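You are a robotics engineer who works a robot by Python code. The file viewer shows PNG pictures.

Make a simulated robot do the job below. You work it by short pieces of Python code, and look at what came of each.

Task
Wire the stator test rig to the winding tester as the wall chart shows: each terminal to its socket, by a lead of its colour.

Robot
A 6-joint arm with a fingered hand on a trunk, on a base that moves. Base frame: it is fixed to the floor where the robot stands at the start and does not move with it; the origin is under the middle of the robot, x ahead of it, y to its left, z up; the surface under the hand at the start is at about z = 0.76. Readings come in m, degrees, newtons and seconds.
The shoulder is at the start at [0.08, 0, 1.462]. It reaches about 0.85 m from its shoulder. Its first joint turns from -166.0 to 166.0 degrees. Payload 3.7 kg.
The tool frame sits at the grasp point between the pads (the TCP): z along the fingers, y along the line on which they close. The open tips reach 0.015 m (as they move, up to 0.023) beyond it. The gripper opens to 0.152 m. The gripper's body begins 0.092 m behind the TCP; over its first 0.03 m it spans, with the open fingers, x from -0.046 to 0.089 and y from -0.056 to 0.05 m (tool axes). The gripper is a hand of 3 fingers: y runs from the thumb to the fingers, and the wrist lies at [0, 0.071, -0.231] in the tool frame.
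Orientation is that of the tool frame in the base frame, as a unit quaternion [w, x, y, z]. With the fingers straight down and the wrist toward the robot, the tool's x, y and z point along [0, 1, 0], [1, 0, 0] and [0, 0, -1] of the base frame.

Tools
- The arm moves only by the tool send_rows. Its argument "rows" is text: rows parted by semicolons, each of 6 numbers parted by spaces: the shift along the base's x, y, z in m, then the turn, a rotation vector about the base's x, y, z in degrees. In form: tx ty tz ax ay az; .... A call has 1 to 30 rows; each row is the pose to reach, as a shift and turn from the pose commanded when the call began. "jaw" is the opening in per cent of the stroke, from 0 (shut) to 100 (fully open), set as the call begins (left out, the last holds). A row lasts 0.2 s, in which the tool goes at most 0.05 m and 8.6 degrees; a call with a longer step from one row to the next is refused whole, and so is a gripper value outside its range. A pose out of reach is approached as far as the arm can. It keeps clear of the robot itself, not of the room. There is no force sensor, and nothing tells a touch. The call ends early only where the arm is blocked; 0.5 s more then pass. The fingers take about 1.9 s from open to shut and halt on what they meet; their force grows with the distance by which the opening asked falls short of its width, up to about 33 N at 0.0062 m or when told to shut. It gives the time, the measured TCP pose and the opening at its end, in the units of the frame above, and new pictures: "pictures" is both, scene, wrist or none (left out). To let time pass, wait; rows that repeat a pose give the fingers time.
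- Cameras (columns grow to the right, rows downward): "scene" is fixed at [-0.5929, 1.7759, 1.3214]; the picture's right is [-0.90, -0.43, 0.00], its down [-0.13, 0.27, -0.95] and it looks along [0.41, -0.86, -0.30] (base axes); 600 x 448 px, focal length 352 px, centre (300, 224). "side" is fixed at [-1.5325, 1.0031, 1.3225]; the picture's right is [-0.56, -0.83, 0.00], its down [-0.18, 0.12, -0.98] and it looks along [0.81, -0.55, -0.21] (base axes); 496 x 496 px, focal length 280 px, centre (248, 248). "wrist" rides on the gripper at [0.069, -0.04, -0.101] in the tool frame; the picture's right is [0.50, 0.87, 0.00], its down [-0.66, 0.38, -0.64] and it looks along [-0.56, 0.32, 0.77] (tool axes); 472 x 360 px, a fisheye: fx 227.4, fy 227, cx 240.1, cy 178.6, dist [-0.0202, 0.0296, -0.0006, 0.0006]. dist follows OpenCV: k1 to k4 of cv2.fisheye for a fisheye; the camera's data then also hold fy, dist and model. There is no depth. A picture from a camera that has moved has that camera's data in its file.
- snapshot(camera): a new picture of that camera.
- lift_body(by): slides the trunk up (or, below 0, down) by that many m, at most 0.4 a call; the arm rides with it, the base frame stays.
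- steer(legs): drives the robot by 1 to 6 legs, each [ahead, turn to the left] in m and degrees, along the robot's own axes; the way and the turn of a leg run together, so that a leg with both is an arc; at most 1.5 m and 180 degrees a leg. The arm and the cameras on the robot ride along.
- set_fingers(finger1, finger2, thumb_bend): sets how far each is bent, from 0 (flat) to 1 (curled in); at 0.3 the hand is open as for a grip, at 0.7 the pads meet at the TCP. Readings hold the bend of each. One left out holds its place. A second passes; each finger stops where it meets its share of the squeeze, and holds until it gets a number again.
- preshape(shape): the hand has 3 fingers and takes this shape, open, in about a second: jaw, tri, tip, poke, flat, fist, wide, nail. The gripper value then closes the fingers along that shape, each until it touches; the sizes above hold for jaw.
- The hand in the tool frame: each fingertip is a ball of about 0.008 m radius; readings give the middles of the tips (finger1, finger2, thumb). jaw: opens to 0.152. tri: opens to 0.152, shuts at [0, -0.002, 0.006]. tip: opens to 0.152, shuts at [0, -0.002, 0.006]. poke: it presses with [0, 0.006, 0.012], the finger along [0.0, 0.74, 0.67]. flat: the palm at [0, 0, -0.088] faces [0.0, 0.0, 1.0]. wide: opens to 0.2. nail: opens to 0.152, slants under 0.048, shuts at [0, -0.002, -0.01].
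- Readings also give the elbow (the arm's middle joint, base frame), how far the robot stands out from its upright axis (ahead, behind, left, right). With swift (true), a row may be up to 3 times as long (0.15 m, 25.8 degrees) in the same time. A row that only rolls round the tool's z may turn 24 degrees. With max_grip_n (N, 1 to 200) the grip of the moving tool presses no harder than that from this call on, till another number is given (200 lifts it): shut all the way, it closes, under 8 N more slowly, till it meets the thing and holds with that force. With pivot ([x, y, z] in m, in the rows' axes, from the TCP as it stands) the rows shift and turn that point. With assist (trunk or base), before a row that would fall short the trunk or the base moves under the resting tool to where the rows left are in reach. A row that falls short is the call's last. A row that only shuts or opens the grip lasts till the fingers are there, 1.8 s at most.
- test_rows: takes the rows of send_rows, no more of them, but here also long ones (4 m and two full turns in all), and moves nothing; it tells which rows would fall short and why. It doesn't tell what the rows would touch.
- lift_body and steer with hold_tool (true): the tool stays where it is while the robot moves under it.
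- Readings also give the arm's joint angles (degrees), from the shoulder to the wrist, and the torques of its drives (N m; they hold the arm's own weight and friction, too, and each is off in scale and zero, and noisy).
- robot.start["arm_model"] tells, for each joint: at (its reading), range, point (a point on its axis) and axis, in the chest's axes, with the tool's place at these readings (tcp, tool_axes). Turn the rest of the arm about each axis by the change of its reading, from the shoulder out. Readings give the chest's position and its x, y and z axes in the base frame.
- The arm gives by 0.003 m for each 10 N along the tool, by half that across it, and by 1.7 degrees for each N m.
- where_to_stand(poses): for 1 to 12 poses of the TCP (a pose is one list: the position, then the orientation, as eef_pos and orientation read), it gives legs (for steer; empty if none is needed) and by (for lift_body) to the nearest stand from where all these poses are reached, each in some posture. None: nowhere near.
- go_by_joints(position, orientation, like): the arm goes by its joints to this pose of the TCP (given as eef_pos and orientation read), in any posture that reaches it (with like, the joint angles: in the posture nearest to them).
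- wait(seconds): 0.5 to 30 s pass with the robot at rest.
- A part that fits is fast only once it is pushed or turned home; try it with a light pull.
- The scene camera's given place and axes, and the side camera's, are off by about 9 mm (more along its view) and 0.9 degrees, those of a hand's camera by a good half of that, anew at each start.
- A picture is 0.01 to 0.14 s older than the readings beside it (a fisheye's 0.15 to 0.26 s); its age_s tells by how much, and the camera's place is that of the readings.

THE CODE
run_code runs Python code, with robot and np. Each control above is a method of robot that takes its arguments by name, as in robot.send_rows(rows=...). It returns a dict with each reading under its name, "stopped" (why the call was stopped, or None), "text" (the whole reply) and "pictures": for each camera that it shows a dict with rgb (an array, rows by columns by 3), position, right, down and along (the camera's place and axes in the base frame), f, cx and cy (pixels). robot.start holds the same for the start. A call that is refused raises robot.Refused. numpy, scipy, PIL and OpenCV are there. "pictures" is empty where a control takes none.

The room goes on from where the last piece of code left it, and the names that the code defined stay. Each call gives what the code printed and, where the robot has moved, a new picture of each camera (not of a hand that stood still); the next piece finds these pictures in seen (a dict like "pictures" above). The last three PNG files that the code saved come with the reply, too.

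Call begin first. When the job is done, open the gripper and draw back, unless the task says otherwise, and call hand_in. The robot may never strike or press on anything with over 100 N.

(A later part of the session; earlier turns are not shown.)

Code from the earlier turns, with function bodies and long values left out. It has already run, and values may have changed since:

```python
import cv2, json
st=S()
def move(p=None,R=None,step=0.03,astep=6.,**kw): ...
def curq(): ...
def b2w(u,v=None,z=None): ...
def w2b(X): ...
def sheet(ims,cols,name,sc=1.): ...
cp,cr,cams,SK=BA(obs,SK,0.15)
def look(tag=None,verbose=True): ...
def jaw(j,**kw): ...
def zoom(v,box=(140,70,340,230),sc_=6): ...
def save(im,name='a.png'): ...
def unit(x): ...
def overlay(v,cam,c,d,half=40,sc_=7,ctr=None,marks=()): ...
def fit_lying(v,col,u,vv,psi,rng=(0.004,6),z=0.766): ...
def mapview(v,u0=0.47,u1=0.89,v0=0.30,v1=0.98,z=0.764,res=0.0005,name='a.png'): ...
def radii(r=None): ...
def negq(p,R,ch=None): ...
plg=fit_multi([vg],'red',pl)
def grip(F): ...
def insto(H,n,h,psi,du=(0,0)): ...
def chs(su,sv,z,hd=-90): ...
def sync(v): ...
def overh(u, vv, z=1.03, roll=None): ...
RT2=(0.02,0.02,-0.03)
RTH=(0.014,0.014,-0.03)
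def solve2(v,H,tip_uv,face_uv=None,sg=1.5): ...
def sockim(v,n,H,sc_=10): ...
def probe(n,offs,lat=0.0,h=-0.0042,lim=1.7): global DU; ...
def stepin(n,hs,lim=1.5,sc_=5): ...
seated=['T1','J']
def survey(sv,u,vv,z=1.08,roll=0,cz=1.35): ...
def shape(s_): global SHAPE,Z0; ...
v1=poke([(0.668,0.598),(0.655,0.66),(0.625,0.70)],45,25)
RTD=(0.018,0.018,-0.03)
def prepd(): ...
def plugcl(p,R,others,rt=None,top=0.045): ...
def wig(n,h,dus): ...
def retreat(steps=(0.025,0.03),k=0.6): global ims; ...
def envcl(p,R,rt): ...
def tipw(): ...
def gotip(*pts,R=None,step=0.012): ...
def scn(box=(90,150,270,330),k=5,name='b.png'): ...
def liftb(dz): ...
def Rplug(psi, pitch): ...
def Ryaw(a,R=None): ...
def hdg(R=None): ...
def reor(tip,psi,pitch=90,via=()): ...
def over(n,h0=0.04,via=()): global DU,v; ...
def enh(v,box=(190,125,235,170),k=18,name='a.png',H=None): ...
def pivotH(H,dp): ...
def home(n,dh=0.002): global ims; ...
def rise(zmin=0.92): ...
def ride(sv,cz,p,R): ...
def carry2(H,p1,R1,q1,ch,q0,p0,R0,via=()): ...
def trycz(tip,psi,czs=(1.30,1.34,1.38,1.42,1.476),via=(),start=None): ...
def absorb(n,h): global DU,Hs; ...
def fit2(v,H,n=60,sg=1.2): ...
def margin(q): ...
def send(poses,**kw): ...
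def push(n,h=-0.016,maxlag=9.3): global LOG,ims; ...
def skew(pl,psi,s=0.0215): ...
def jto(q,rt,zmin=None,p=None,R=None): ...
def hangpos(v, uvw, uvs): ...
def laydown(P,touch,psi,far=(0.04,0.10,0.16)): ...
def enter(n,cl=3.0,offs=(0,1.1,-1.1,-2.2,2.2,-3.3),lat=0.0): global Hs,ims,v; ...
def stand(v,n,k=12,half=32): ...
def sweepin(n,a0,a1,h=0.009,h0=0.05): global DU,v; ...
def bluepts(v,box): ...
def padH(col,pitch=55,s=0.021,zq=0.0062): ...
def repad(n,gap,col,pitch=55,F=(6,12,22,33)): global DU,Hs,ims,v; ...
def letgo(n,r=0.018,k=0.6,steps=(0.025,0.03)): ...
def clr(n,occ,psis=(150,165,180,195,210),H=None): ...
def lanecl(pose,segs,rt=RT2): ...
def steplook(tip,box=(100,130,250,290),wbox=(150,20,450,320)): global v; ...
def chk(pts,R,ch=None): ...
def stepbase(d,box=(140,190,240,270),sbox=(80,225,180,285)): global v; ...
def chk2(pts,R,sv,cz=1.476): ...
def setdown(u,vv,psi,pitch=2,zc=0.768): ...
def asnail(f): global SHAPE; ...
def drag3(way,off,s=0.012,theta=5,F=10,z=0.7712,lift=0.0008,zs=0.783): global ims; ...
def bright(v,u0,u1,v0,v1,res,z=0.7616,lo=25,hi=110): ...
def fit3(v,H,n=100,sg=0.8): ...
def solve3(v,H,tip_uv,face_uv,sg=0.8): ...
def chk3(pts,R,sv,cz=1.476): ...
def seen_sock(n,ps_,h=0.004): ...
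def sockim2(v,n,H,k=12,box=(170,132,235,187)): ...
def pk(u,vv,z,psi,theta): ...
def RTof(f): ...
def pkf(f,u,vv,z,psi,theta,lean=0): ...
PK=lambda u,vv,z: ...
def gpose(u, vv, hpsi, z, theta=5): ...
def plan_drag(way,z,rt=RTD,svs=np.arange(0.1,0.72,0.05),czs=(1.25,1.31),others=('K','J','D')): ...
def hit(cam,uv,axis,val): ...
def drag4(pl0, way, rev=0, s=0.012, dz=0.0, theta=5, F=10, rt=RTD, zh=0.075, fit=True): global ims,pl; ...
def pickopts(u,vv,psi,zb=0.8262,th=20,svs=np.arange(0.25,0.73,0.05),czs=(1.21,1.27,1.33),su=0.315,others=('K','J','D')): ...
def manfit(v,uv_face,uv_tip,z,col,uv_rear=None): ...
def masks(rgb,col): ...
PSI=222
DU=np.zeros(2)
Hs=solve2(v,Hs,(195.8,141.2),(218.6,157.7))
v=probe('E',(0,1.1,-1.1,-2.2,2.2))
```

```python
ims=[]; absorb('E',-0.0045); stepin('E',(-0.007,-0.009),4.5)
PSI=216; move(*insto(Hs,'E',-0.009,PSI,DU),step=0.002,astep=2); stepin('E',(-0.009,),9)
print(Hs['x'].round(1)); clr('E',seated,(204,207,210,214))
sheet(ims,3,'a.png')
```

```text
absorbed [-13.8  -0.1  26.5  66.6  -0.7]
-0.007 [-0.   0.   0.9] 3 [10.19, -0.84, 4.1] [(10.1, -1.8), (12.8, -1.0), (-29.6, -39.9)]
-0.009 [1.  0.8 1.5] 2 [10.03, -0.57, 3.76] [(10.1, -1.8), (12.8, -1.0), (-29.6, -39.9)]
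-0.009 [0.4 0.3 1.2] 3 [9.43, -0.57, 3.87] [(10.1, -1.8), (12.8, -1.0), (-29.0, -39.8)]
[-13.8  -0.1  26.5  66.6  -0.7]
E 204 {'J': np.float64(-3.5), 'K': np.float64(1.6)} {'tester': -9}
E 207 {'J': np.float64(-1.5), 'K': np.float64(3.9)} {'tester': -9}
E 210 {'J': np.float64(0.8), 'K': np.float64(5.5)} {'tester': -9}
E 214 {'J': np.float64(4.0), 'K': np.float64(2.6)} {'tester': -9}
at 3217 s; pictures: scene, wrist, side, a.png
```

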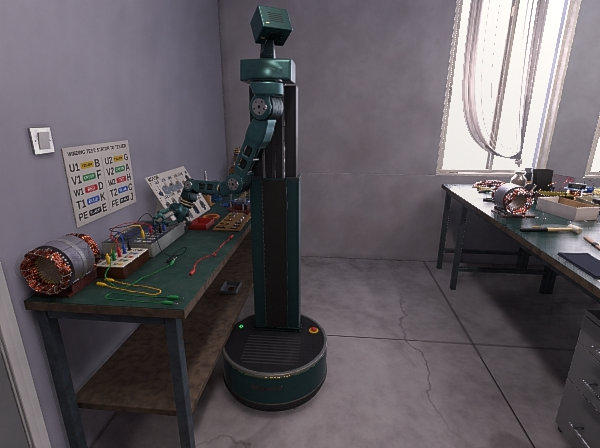

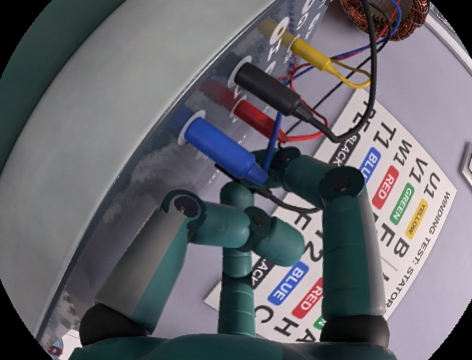

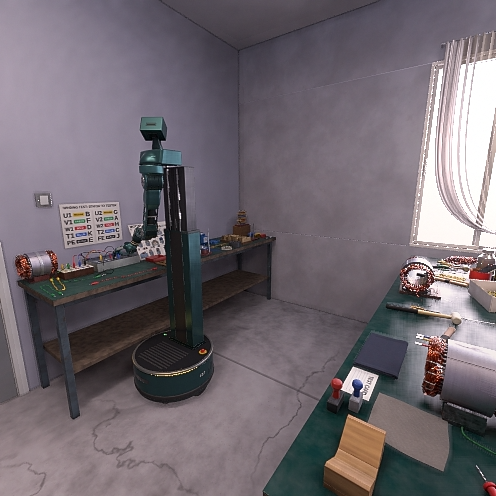

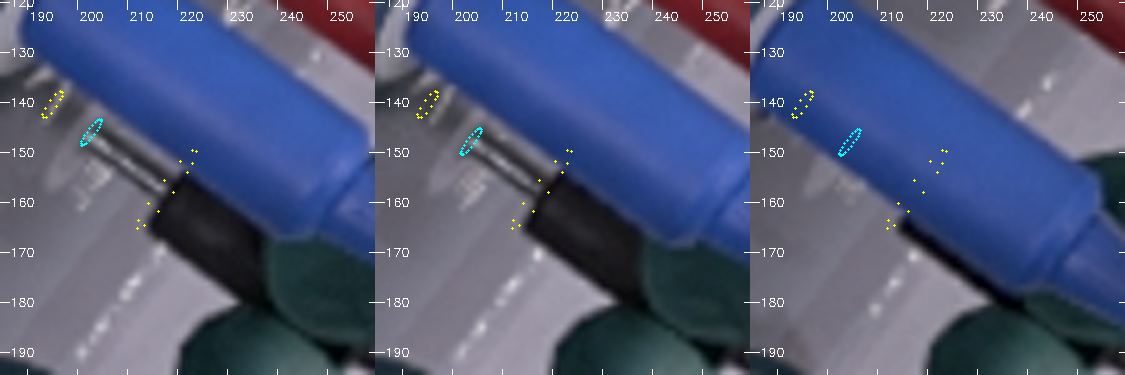

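```python
PSI=211; move(*insto(Hs,'E',-0.009,PSI,DU),step=0.002,astep=2)
enter('E',cl=3,offs=()); clr('E',seated,(204,207,210,214)); save(zoom(v,(100,20,380,260),3),'b.png')
```

```text
-0.008 [ 0.1  0.4 -0.6] 3 [12.65, -0.84, 6.01] [(10.1, -1.8), (12.8, -1.0), (-29.3, -40.0)]
-0.012 [-0.1  0.3  0.5] 6 [9.63, -0.71, 4.23] [(10.2, -0.9), (12.8, -1.0), (-29.7, -40.4)]
[-12.4  -0.   29.9  51.6  -0.6] {'tester': 4}
E 204 {'J': np.float64(1.4), 'K': np.float64(1.4)} {'tester': 4}
E 207 {'J': np.float64(1.3), 'K': np.float64(3.7)} {'tester': 4}
E 210 {'J': np.float64(1.7), 'K': np.float64(5.8)} {'tester': 4}
E 214 {'J': np.float64(2.8), 'K': np.float64(8.5)} {'tester': 4}
at 3225 s; pictures: scene, wrist, side, a.png, b.png
```

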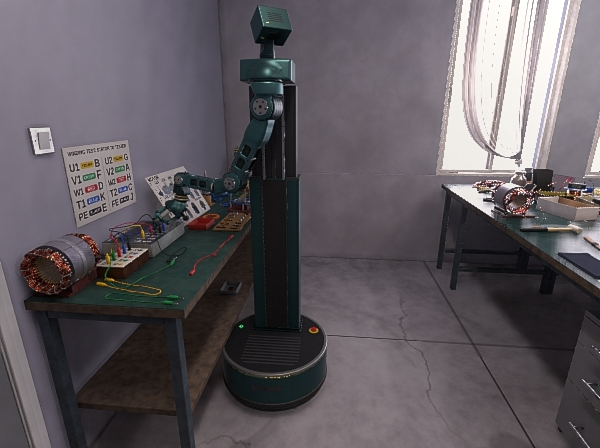

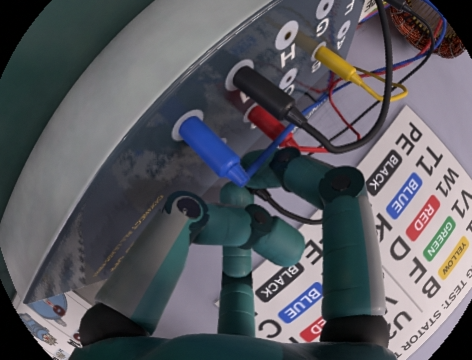

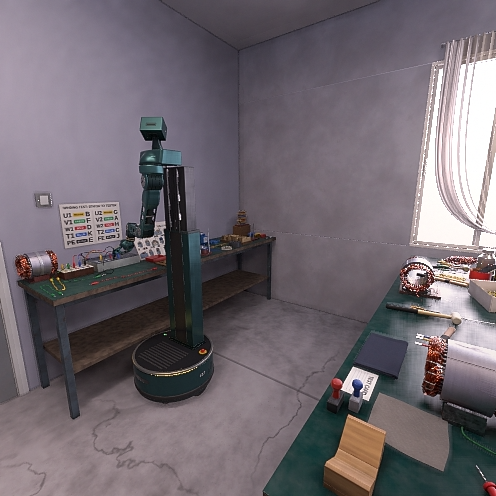

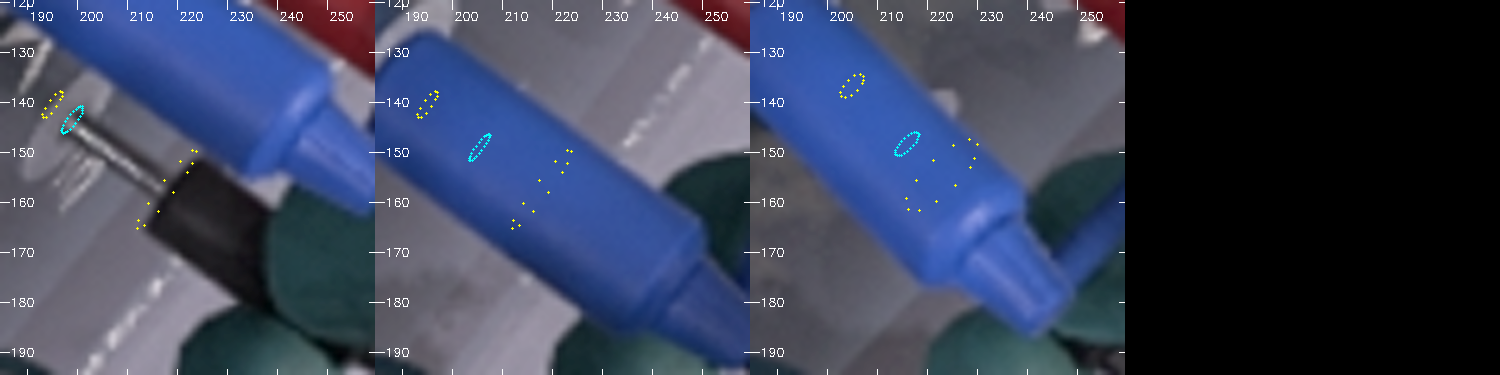

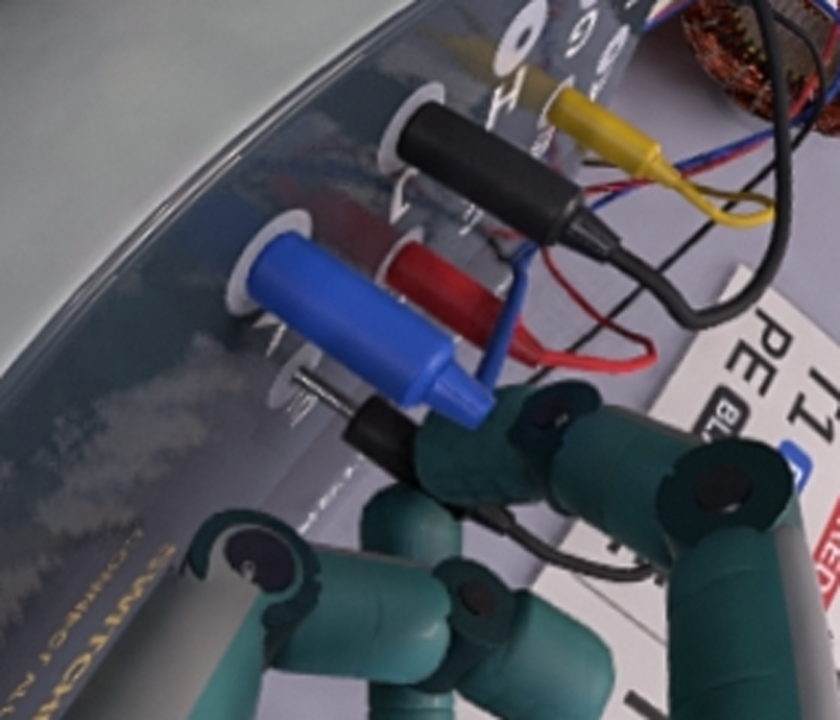

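```python
clr('E',seated,(218,222,226,230)); print([ (x,seen_sock('E',x,-0.018)['K']) for x in (218,222,226,230)])
o=plugcl(*insto(Hs,'E',-0.020,223),['J','K','D']); print(o)
if min(o.values())>2: PSI=223
move(*insto(Hs,'E',-0.012,PSI,DU),step=0.002,astep=2); print(PSI,curq().round())
push('E',h=-0.014)
```

```text
E 218 {'J': np.float64(4.5), 'K': np.float64(6.5)} {'tester': 4}
E 222 {'J': np.float64(6.5), 'K': np.float64(3.9)} {'tester': 4}
E 226 {'J': np.float64(8.9), 'K': np.float64(1.4)} {'tester': 4}
E 230 {'J': np.float64(11.5), 'K': np.float64(-1.0)} {'tester': 4}
[(218, 3.8), (222, 6.9), (226, 9.9), (230, 12.8)]
{'J': np.float64(7.1), 'K': np.float64(3.3), 'D': np.float64(22.1)}
223 [107.  26.   0.  67.  10. -88. -60.]
-0.0140 lag [-0.1  0.5  2.2] depth -11.8 nf 7 tq 10.8 [(11.4, -0.8), (12.0, -1.8)]
-0.0160 lag [0.7 0.5 3. ] depth -13.0 nf 7 tq 9.9 [(10.9, -1.3), (12.0, -1.8)]
-0.0180 lag [ 0.3 -0.1  3.5] depth -14.5 nf 7 tq 9.7 [(10.9, -1.3), (12.0, -1.8)]
-0.0200 lag [ 0.6 -0.   4.7] depth -15.3 nf 7 tq 8.4 [(10.9, -1.3), (12.0, -1.8)]
-0.0220 lag [ 0.7 -0.3  5.5] depth -16.5 nf 7 tq 6.5 [(10.7, -1.7), (12.0, -1.8)]
-0.0240 lag [ 1.3 -0.3  6.5] depth -17.5 nf 7 tq 6.8 [(11.4, -1.6), (12.0, -1.8)]
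-0.0260 lag [ 0.8 -0.5  4.9] depth -21.1 nf 7 tq 8.2 [(11.2, -1.1), (12.0, -1.8)]
-0.0275 lag [ 1.4 -0.2  4.9] depth -22.6 nf 7 tq 8.0 [(11.2, -1.1), (12.0, -1.8)]
-0.0290 lag [ 0.8 -0.5  6.2] depth -22.8 nf 7 tq 6.5 [(11.2, -1.1), (12.0, -1.8)]
click, bottomed
at 3235 s; pictures: scene, wrist, side, a.png
```

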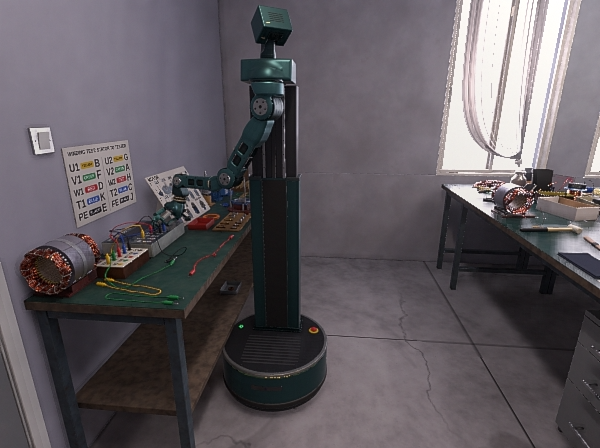

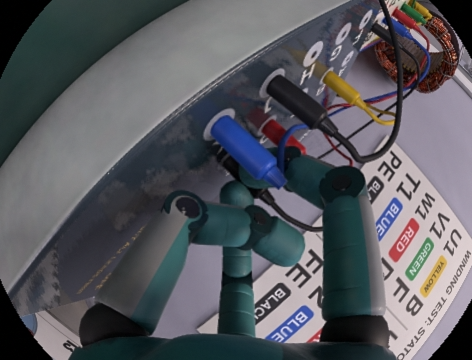

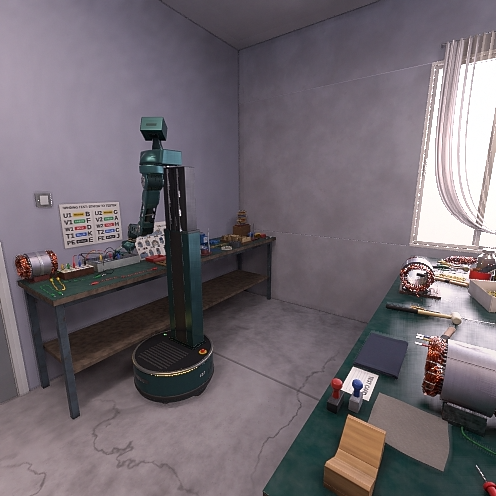

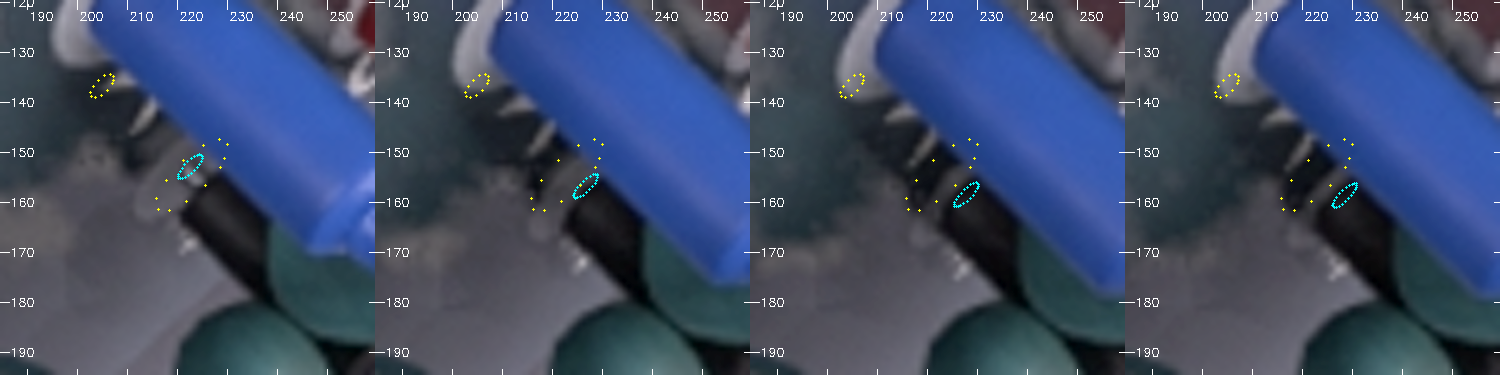

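```python
print(RTH,RT2,RTD)
def outcl(n,psis,r=0.016,ks=(1.0,1.6,2.5),dep=None):
    dep=LOG[-1][2]/1000 if dep is None else dep
    oth=[k for k in seated if k!=n and np.linalg.norm(SK[k]-SK[n])<0.1]
    for ps_ in psis:
        p,R=insto(Hs,n,dep,ps_,DU)
        for k in ks:
            d=unit(-R[:,2]*[1,1,k]); o=[plugcl(p+d*s_,R,oth,(r,r,RTH[2])) for s_ in np.arange(0,0.07,0.005)]
            print(ps_,k,{x:float(min(y[x] for y in o)) for x in oth if min(y[x] for y in o)<12})
outcl('E',(215,219,223))
```

```text
(0.014, 0.014, -0.03) (0.02, 0.02, -0.03) (0.018, 0.018, -0.03)
215 1.0 {'J': 0.8, 'K': -6.4}
215 1.6 {'J': 0.8, 'K': -1.0}
215 2.5 {'J': 0.8, 'K': 3.3}
219 1.0 {'J': 2.8, 'K': -5.9}
219 1.6 {'J': 2.8, 'K': -1.6}
219 2.5 {'J': 2.8, 'K': 2.3}
223 1.0 {'J': 5.1, 'K': -6.3}
223 1.6 {'J': 5.1, 'K': -2.3}
223 2.5 {'J': 5.1, 'K': 1.0}
at 3235 s; pictures: none, as the robot has not moved
```

```python
outcl('E',(219,),r=0.017,ks=(3,4,6))
move(*insto(Hs,'E',LOG[-1][2]/1000,PSI,DU),step=0.002); PSI=219
letgo('E',r=0.0165,k=4.0,steps=(0.02,0.025)); print(seated)
save(zoom(look(),(100,0,400,260),3),'a.png')
```

```text
219 3 {'J': 2.3, 'K': 3.8}
219 4 {'J': 2.3, 'K': 5.2}
219 6 {'J': 2.3, 'K': 6.6}
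['T1', 'J', 'PE', 'B', 'U1', 'K', 'W1', 'D', 'V1', 'E']
loc n=5 med px 0.05 true-cmd mm [0.1 0.2 0.4] deg [-0.24  0.2   0.33] true-read [-0.1  0.5  0.3]
at 3244 s; pictures: scene, wrist, side, b.png, a.png
```

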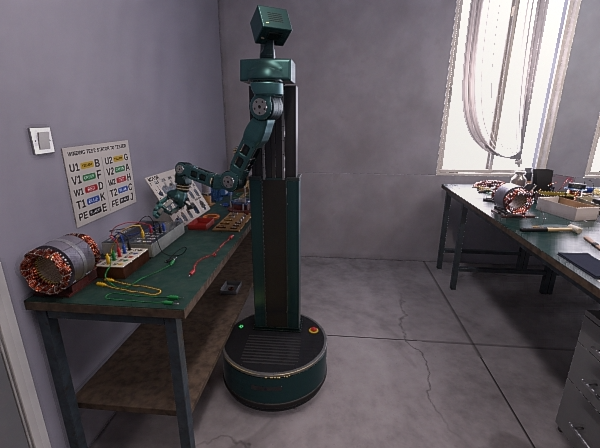

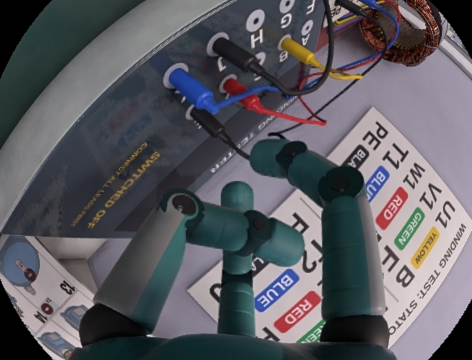

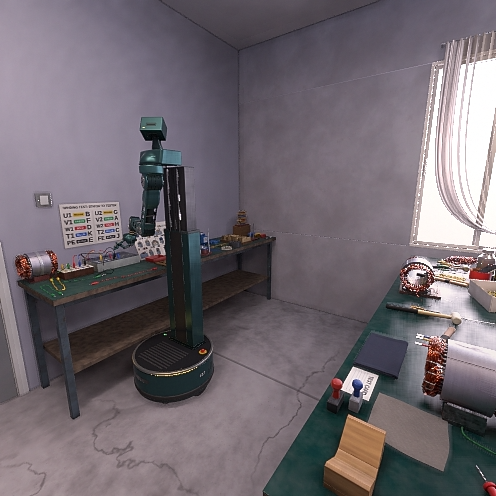

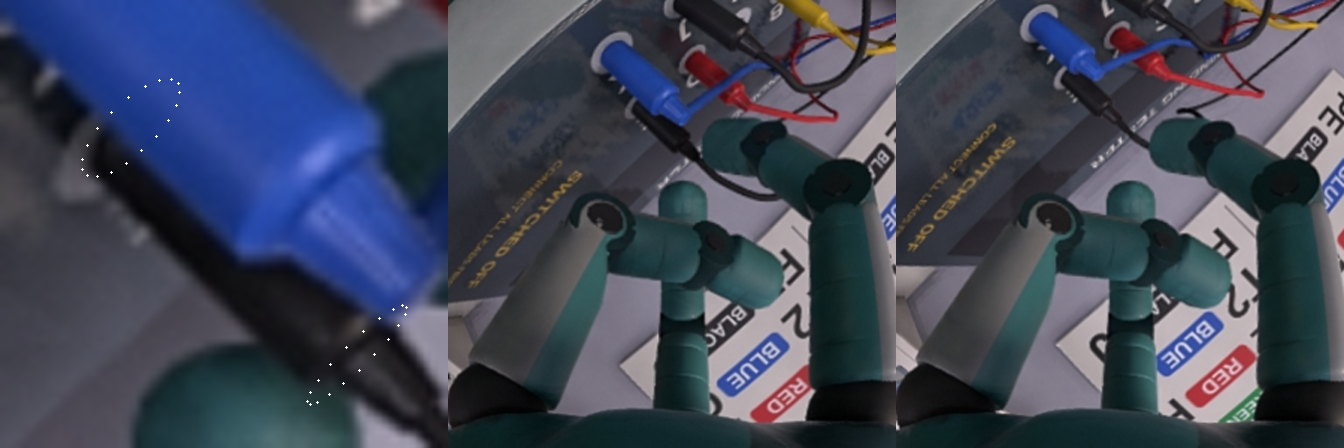

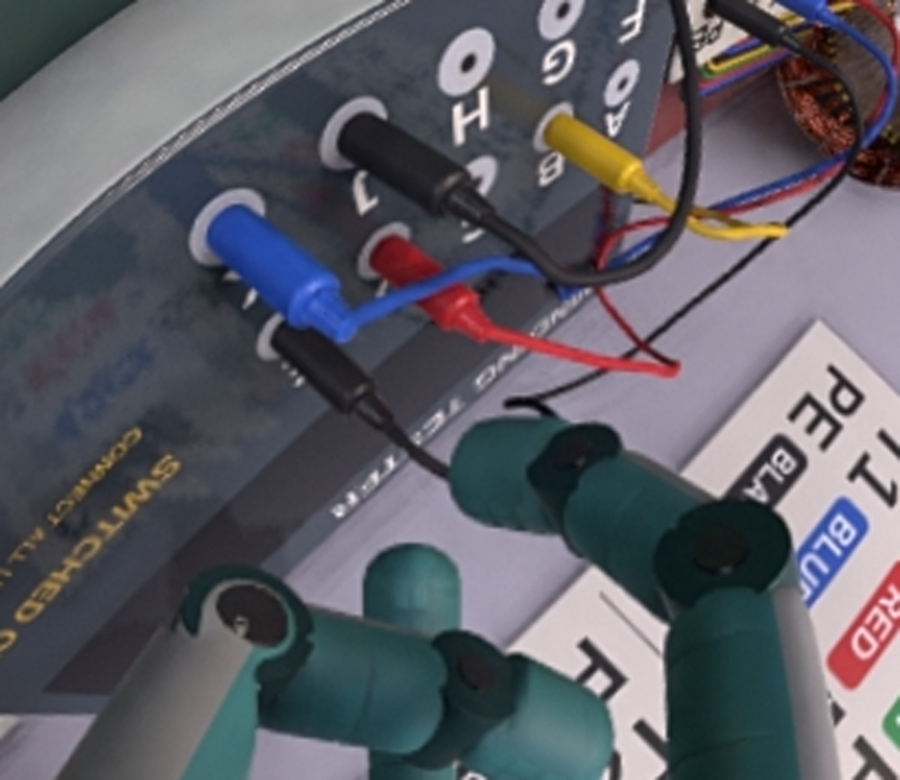

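```python
d=unit(-st.R[:,2]*[1,1,0]); print(w2b(d)-w2b(np.zeros(3)))
move(st.p+d*0.03+b2w(0,-0.015,0.0)-b2w(0,0,0),step=0.008); v=look(); a=stand(v,'E',8,32); b=zoom(v,(100,0,400,260),2)
move(st.p+d*0.03+[0,0,0.03],step=0.01); rise(0.95)
sheet([a,cv2.resize(b,(512,512))],2,'a.png')
```

```text
[-0.76283514 -0.64659303  0.        ]
loc n=7 med px 0.06 true-cmd mm [0.7 0.9 0.2] deg [-0.18  0.17  0.34] true-read [ 1.3 -1.   0.2]
at 3249 s; pictures: scene, wrist, side, a.png
```

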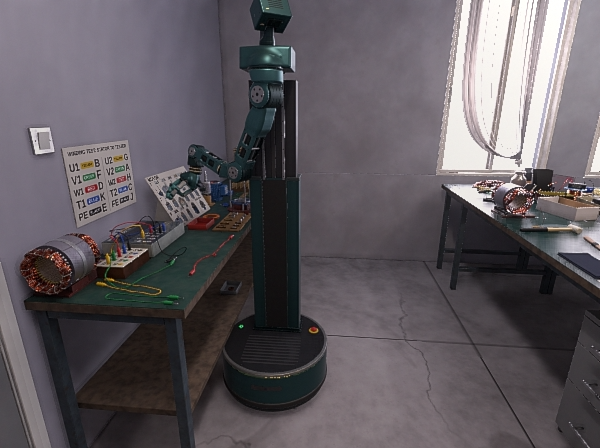

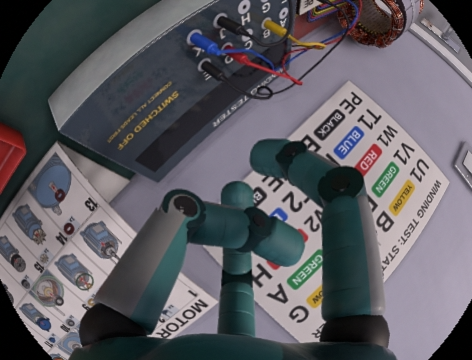

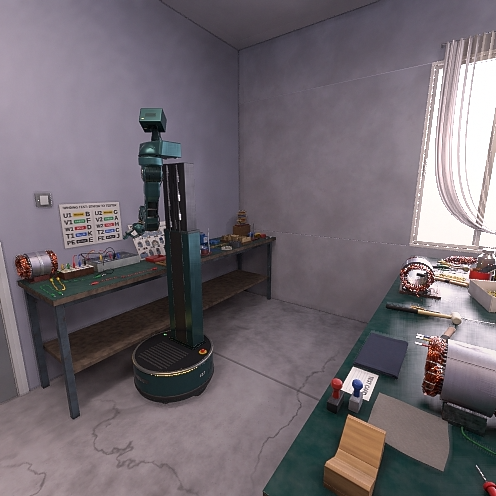

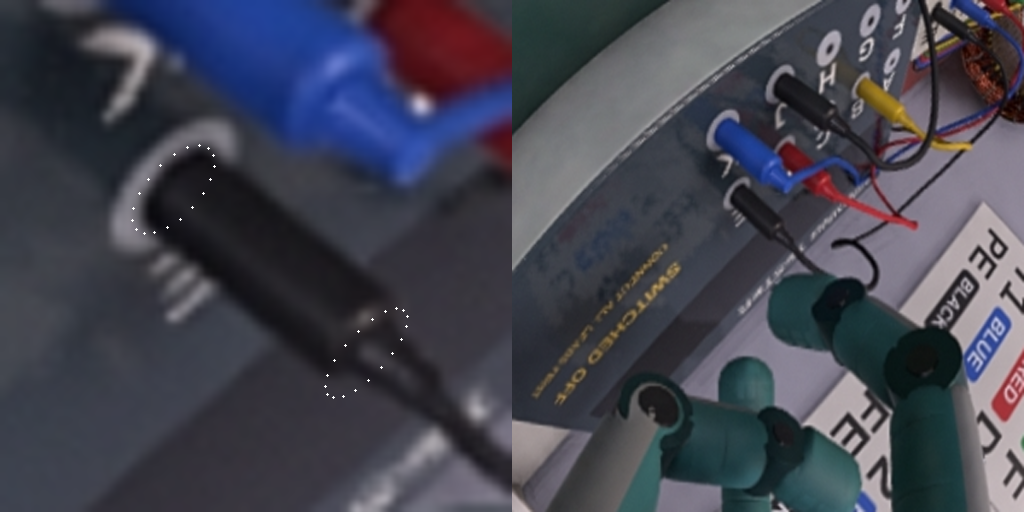

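```python
move(st.p+b2w(-0.05,0.02,0.0)-b2w(0,0,0),step=0.012)
shape('jaw'); jaw(100); vo=survey(0.55,0.70,0.62,1.10,0,1.42)
mapview(vo,0.47,0.98,0.30,0.98,res=0.0005); save(zoom(vo,(0,0,472,360),2),'b.png')
```

```text
base {'u': 0.319, 'v': 0.472, 'hd': 90.5, 'su': 0.315, 'sv': 0.551, 'z': 1.419}
loc n=22 med px 0.03 true-cmd mm [-0.4 -3.3  0.1] deg [ 0.13 -0.04  0.24] true-read [ 0.4  0.3 -0.6]
at 3268 s; pictures: scene, wrist, side, a.png, b.png
```

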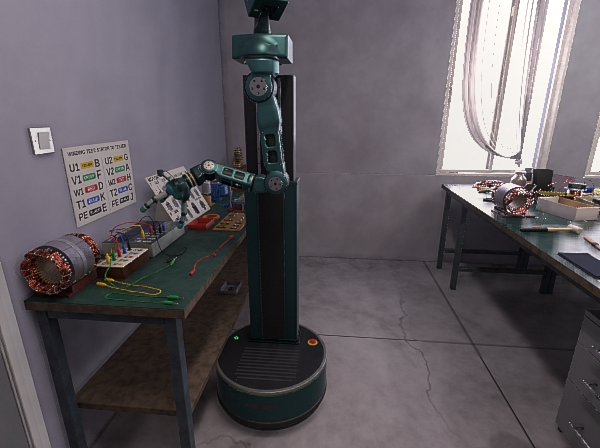

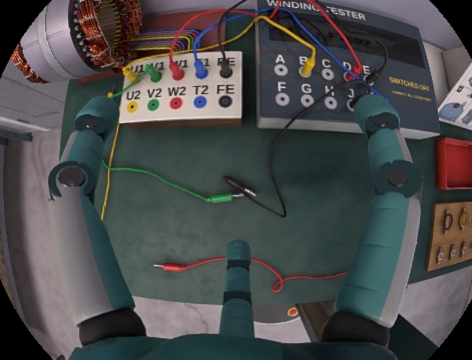

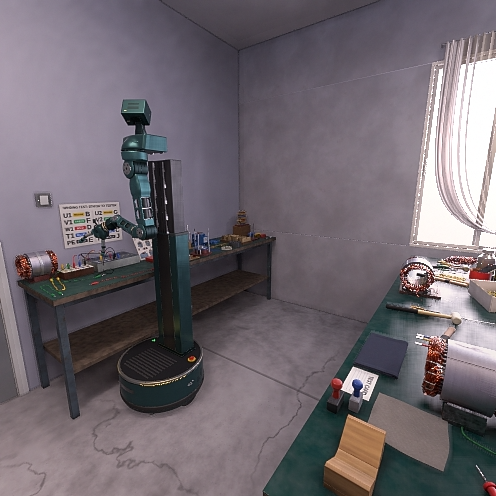

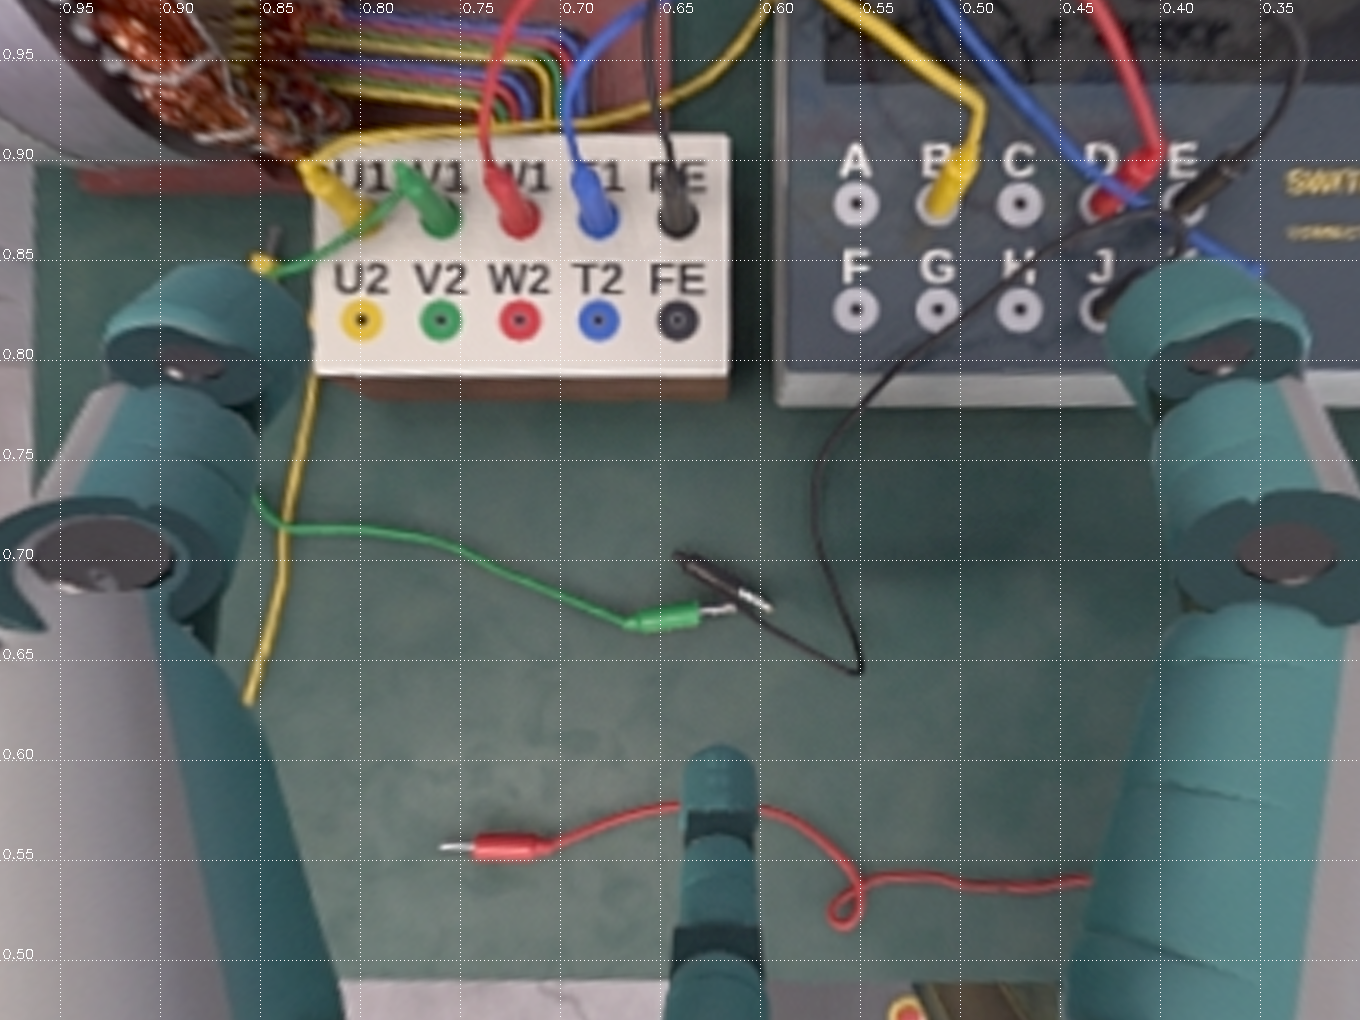

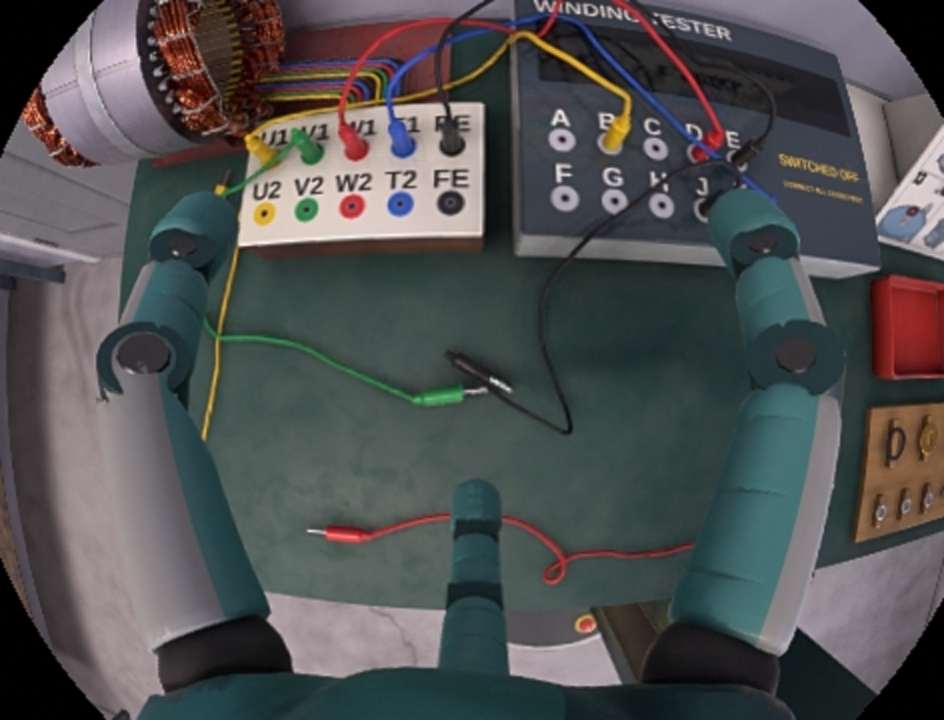

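```python
v1=overh(0.68,0.60,0.95,0)
save(bright(v1,0.62,0.74,0.53,0.69,0.00015,z=0.765,lo=15,hi=150),'a.png')
plk=fit_lying(v1,'black',0.684,0.612,-122,rng=(0.005,10)); print(plk['b'],plk['psi'],plk['score'])
plg=fit_lying(v1,'green',0.673,0.632,-83,rng=(0.005,8)); print(plg['b'],plg['psi'],plg['score'])
sheet([overlay(v1,v1['cam'],plk['c'],plk['d'],40,6),overlay(v1,v1['cam'],plg['c'],plg['d'],40,6)],2,'b.png')
```

```text
Traceback (most recent call last):
  File "code428", line 1, in <module>
    v1=overh(0.68,0.60,0.95,0)
  File "code99", line 10, in overh
    jgoto(p,R,q,(0.084,)*3,lim=0.02); v=look(); sync(v); return v
    ~~~~~^^^^^^^^^^^^^^^^^^^^^^^^^^^
  File "code39", line 14, in jgoto
    if min(x[0] for x in pi.values())<lim: raise RuntimeError('clearance %s'%pi)
                                           ^^^^^^^^^^^^^^^^^^^^^^^^^^^^^^^^^^^^^
RuntimeError: clearance {'arm': (0.159, 'table'), 'fing': (-0.009, 'table'), 'body': (0.104, 'table')}
at 3268 s; pictures: none, as the robot has not moved
```

```python
v1=overh(0.67,0.60,0.995,0)
save(bright(v1,0.62,0.74,0.53,0.69,0.00015,z=0.765,lo=15,hi=150),'a.png')
plk=fit_lying(v1,'black',0.684,0.612,-122,rng=(0.005,10)); print(plk['b'],plk['psi'],plk['score'])
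plg=fit_lying(v1,'green',0.673,0.632,-83,rng=(0.005,8)); print(plg['b'],plg['psi'],plg['score'])
sheet([overlay(v1,v1['cam'],plk['c'],plk['d'],40,6),overlay(v1,v1['cam'],plg['c'],plg['d'],40,6)],2,'b.png')
```

```text
loc n=16 med px 0.03 true-cmd mm [-0.2 -0.6 -0.8] deg [ 0.18  0.27 -0.33] true-read [ 0.4 -0.7  0.9]
[0.68537443 0.60941439 0.766     ] -117.42365168050631 29.099273681640625
[0.67425513 0.63085511 0.766     ] -82.22845735375833 50.78634262084961
at 3270 s; pictures: scene, wrist, side, a.png, b.png
```

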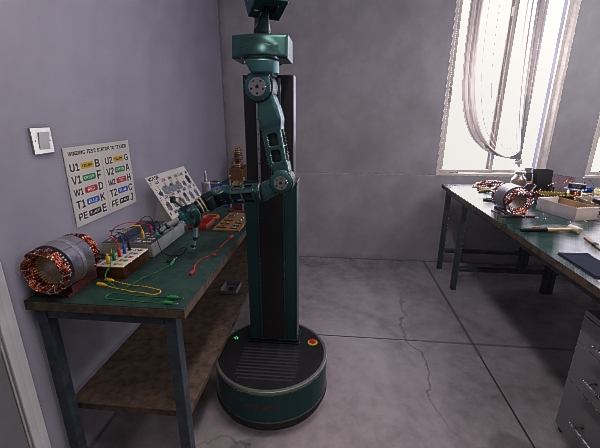

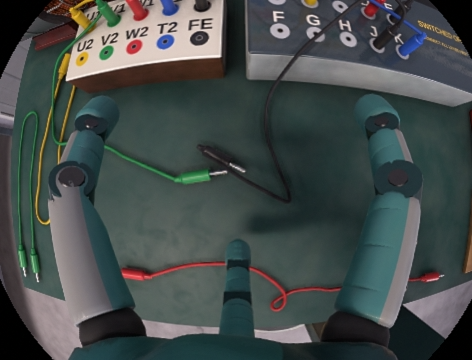

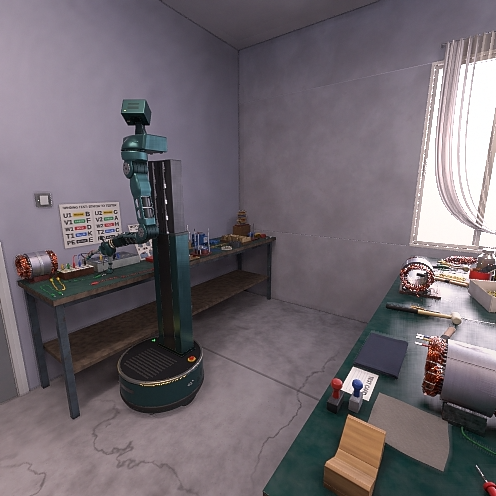

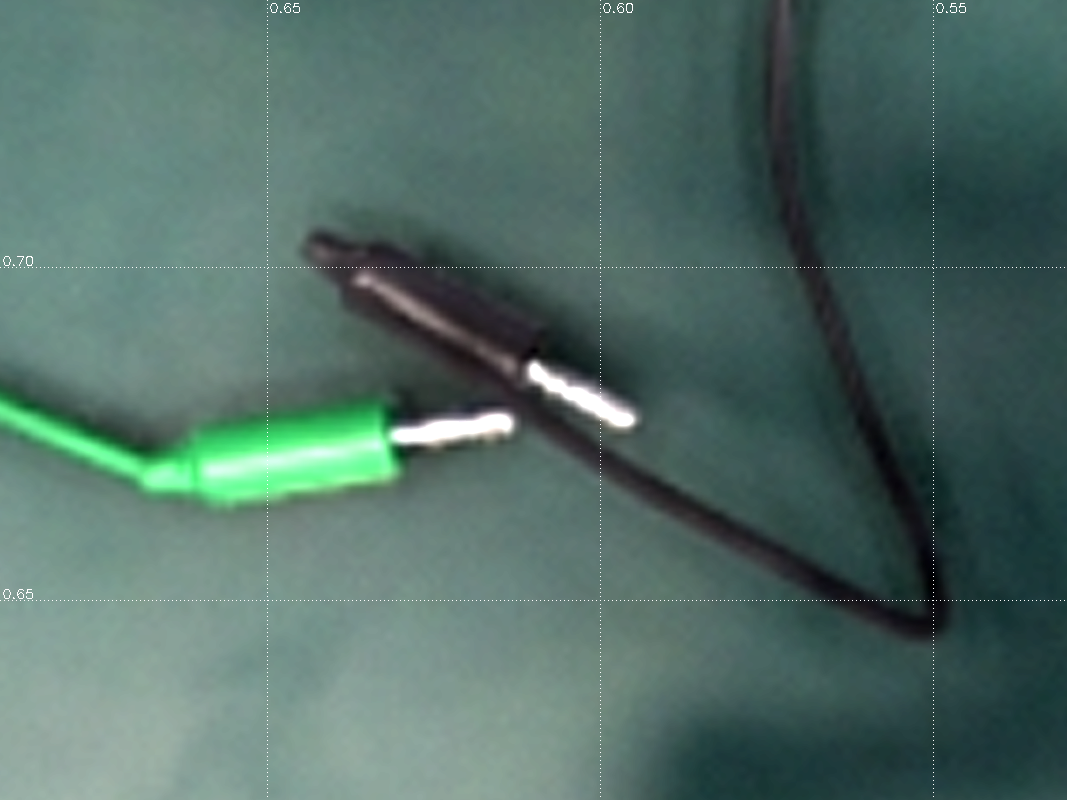

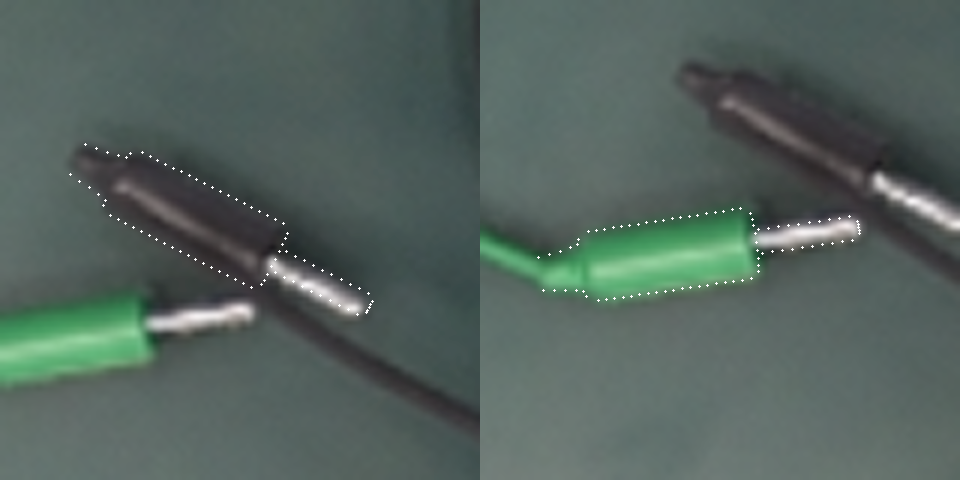

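```python
prepd()
c=w2b(plg['c']-plg['d']*0.02)
way=[(c[0],c[1],plg['psi']),(0.66,0.70,-75),(0.655,0.735,-65)]
plan_drag(way,0.7712,svs=(0.62,0.67,0.72),czs=(1.2,1.25,1.3),others=('PE',))
c2=w2b(plk['c']-plk['d']*0.012); bt=w2b(plk['c']-plk['d']*0.04); print(c2,bt)
arc=lambda a,du=0,dv=0:(bt[0]+du+0.028*np.cos(np.radians(a)),bt[1]+dv+0.028*np.sin(np.radians(a)))
way2=[(c2[0],c2[1],-100),(*arc(-80),-70),(*arc(-50,-0.005),-45),(*arc(-30,-0.01),-25)]
plan_drag(way2,0.7712,svs=(0.67,0.72),czs=(1.2,1.25,1.3),others=('PE',))
```

```text
[({'table': 3}, np.float64(121.7)), ({'table': 3}, np.float64(152.6)), ({'table': 3}, np.float64(171.3))]
1.3 0.67 3 [  79.    9.    0.   96.  -46. -102.  -99.] [  65.    7.    0.   99.  -46. -101. -101.] {'arm': (0.166, 'table'), 'fing': (0.002, 'table'), 'body': (0.092, 'table')}
1.3 0.72 8 [  88.    8.    0.   97.  -45.  -97. -105.] [  73.    4.    0.  103.  -45.  -96. -107.] {'arm': (0.165, 'table'), 'fing': (0.002, 'table'), 'body': (0.092, 'table')}
[0.69090122 0.62006589 0.766     ] [0.70379708 0.6449194  0.766     ]
[({'table': 3, 'rig': 29}, np.float64(89.4)), ({'table': 3, 'rig': 25}, np.float64(86.6)), ({'table': 3}, np.float64(89.5)), ({'table': 3, 'rig': 25}, np.float64(84.7))]
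at 3274 s; pictures: scene, wrist, side
```

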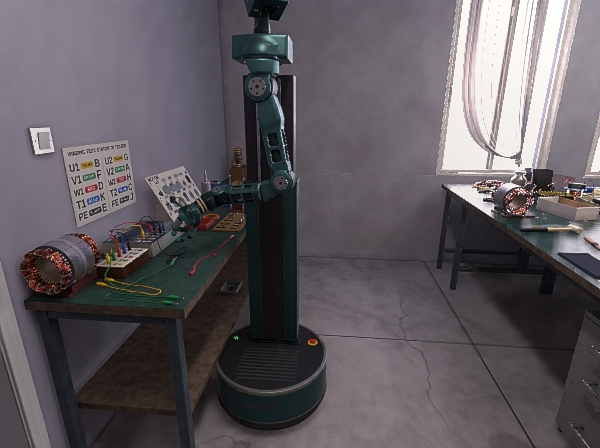

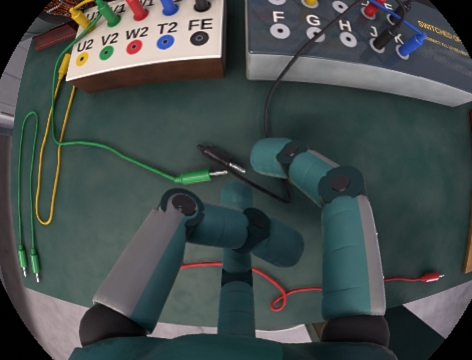

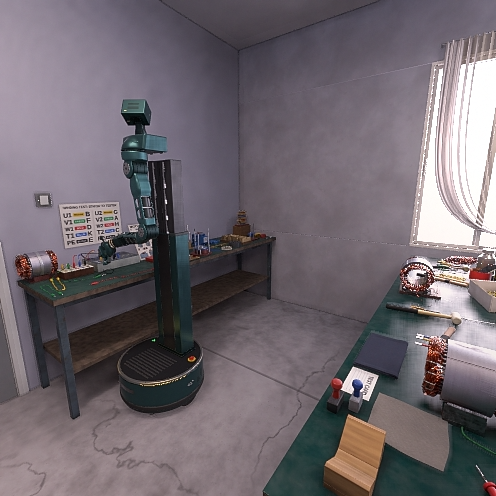

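```python
def hranges(u,vv,sv,cz,z=0.7712,up=0.05,f=None,su=0.315):
    ch=chs(su,sv,cz,90); ok=[]
    for h in range(-180,180,5):
        p,R=gpose(u,vv,h,z) if f is None else f(u,vv,h); q=negq(p,R,ch); q2=negq(p+[0,0,up],R,ch)
        ok.append(q is not None and q2 is not None and min(margin(q),margin(q2))>2.5)
    o=[];s=None
    for h,k in zip(range(-180,185,5),ok+[False]):
        if k and s is None: s=h
        if not k and s is not None: o.append((s,h-5)); s=None
    return o
for cz in (1.25,1.31,1.37):
    for sv in (0.15,0.3,0.45,0.6,0.72): print(cz,sv,hranges(0.695,0.62,sv,cz))
```

```text
1.25 0.15 [(5, 40), (60, 100)]
1.25 0.3 [(-55, 30), (50, 135)]
1.25 0.45 [(-55, 10), (35, 105)]
1.25 0.6 [(-70, -10), (15, 75)]
1.25 0.72 [(-90, -30), (0, 60)]
1.31 0.15 [(40, 40), (60, 60)]
1.31 0.3 [(-60, 30), (50, 140)]
1.31 0.45 [(-70, 15), (35, 115)]
1.31 0.6 [(-85, -10), (15, 90)]
1.31 0.72 [(-105, -25), (-5, 75)]
1.37 0.15 []
1.37 0.3 [(-35, 30), (50, 115)]
1.37 0.45 [(-85, 15), (35, 135)]
1.37 0.6 [(-100, -5), (15, 105)]
1.37 0.72 [(-120, -25), (-5, 90)]
at 3274 s; pictures: none, as the robot has not moved
```

```python
way=[(c[0],c[1],plg['psi']),(0.66,0.70,-70),(0.655,0.73,-60)]
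plan_drag(way,0.7712,svs=(0.60,0.62),czs=(1.37,),others=('PE',))
way2=[(c2[0],c2[1],-102),(*arc(-80),-70),(*arc(-50,-0.005),-40),(*arc(-20,-0.012),-10)]
plan_drag(way2,0.7712,svs=(0.60,0.62),czs=(1.37,1.38),others=('PE',))
ride(0.61,1.375,*gpose(c[0],c[1],plg['psi'],0.8462))
drag4(plg,way[1:],s=0.02)
v=look(); sync(v); save(zoom(v,(0,0,472,360),2),'a.png')
```

```text
[({'table': 3}, np.float64(121.7)), ({'table': 3}, np.float64(152.9)), ({'table': 3}, np.float64(169.3))]
1.37 0.6 6 [ 69.  13.   0.  75. -44. -98. -79.] [ 56.  11.   0.  78. -45. -92. -86.] {'arm': (0.179, 'rig'), 'fing': (0.002, 'table'), 'body': (0.092, 'table')}
1.37 0.62 8 [ 72.  12.   0.  77. -44. -96. -82.] [ 58.   9.   0.  81. -45. -91. -89.] {'arm': (0.179, 'rig'), 'fing': (0.002, 'table'), 'body': (0.092, 'table')}
[({'table': 3, 'rig': 29}, np.float64(89.0)), ({'table': 3, 'rig': 25}, np.float64(86.6)), ({'table': 3, 'tester': 29}, np.float64(89.8)), ({'table': 3, 'rig': 23}, np.float64(80.7))]
base {'u': 0.312, 'v': 0.531, 'hd': 93.7, 'su': 0.308, 'sv': 0.607, 'z': 1.375}
{'margin': np.float64(9.5), 'jump': np.float64(3.9), 'q': array([ 62.,  11.,   0.,  76., -45., -90., -87.]), 'cl': {'arm': (0.179, 'rig'), 'fing': (0.003, 'table'), 'body': (0.092, 'table')}}
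plug [0.6744 0.6302 0.766 ] -80.2 40 7
[(11.6, 8.6), (11.9, 8.4)]
[(11.8, 7.9), (9.9, 7.1)]
loc n=11 med px 0.04 true-cmd mm [-0.2  1.3  1.1] deg [ 0.12 -0.03 -0.05] true-read [ 0.6 -0.4  0.7]
at 3307 s; pictures: scene, wrist, side, b.png, a.png
```

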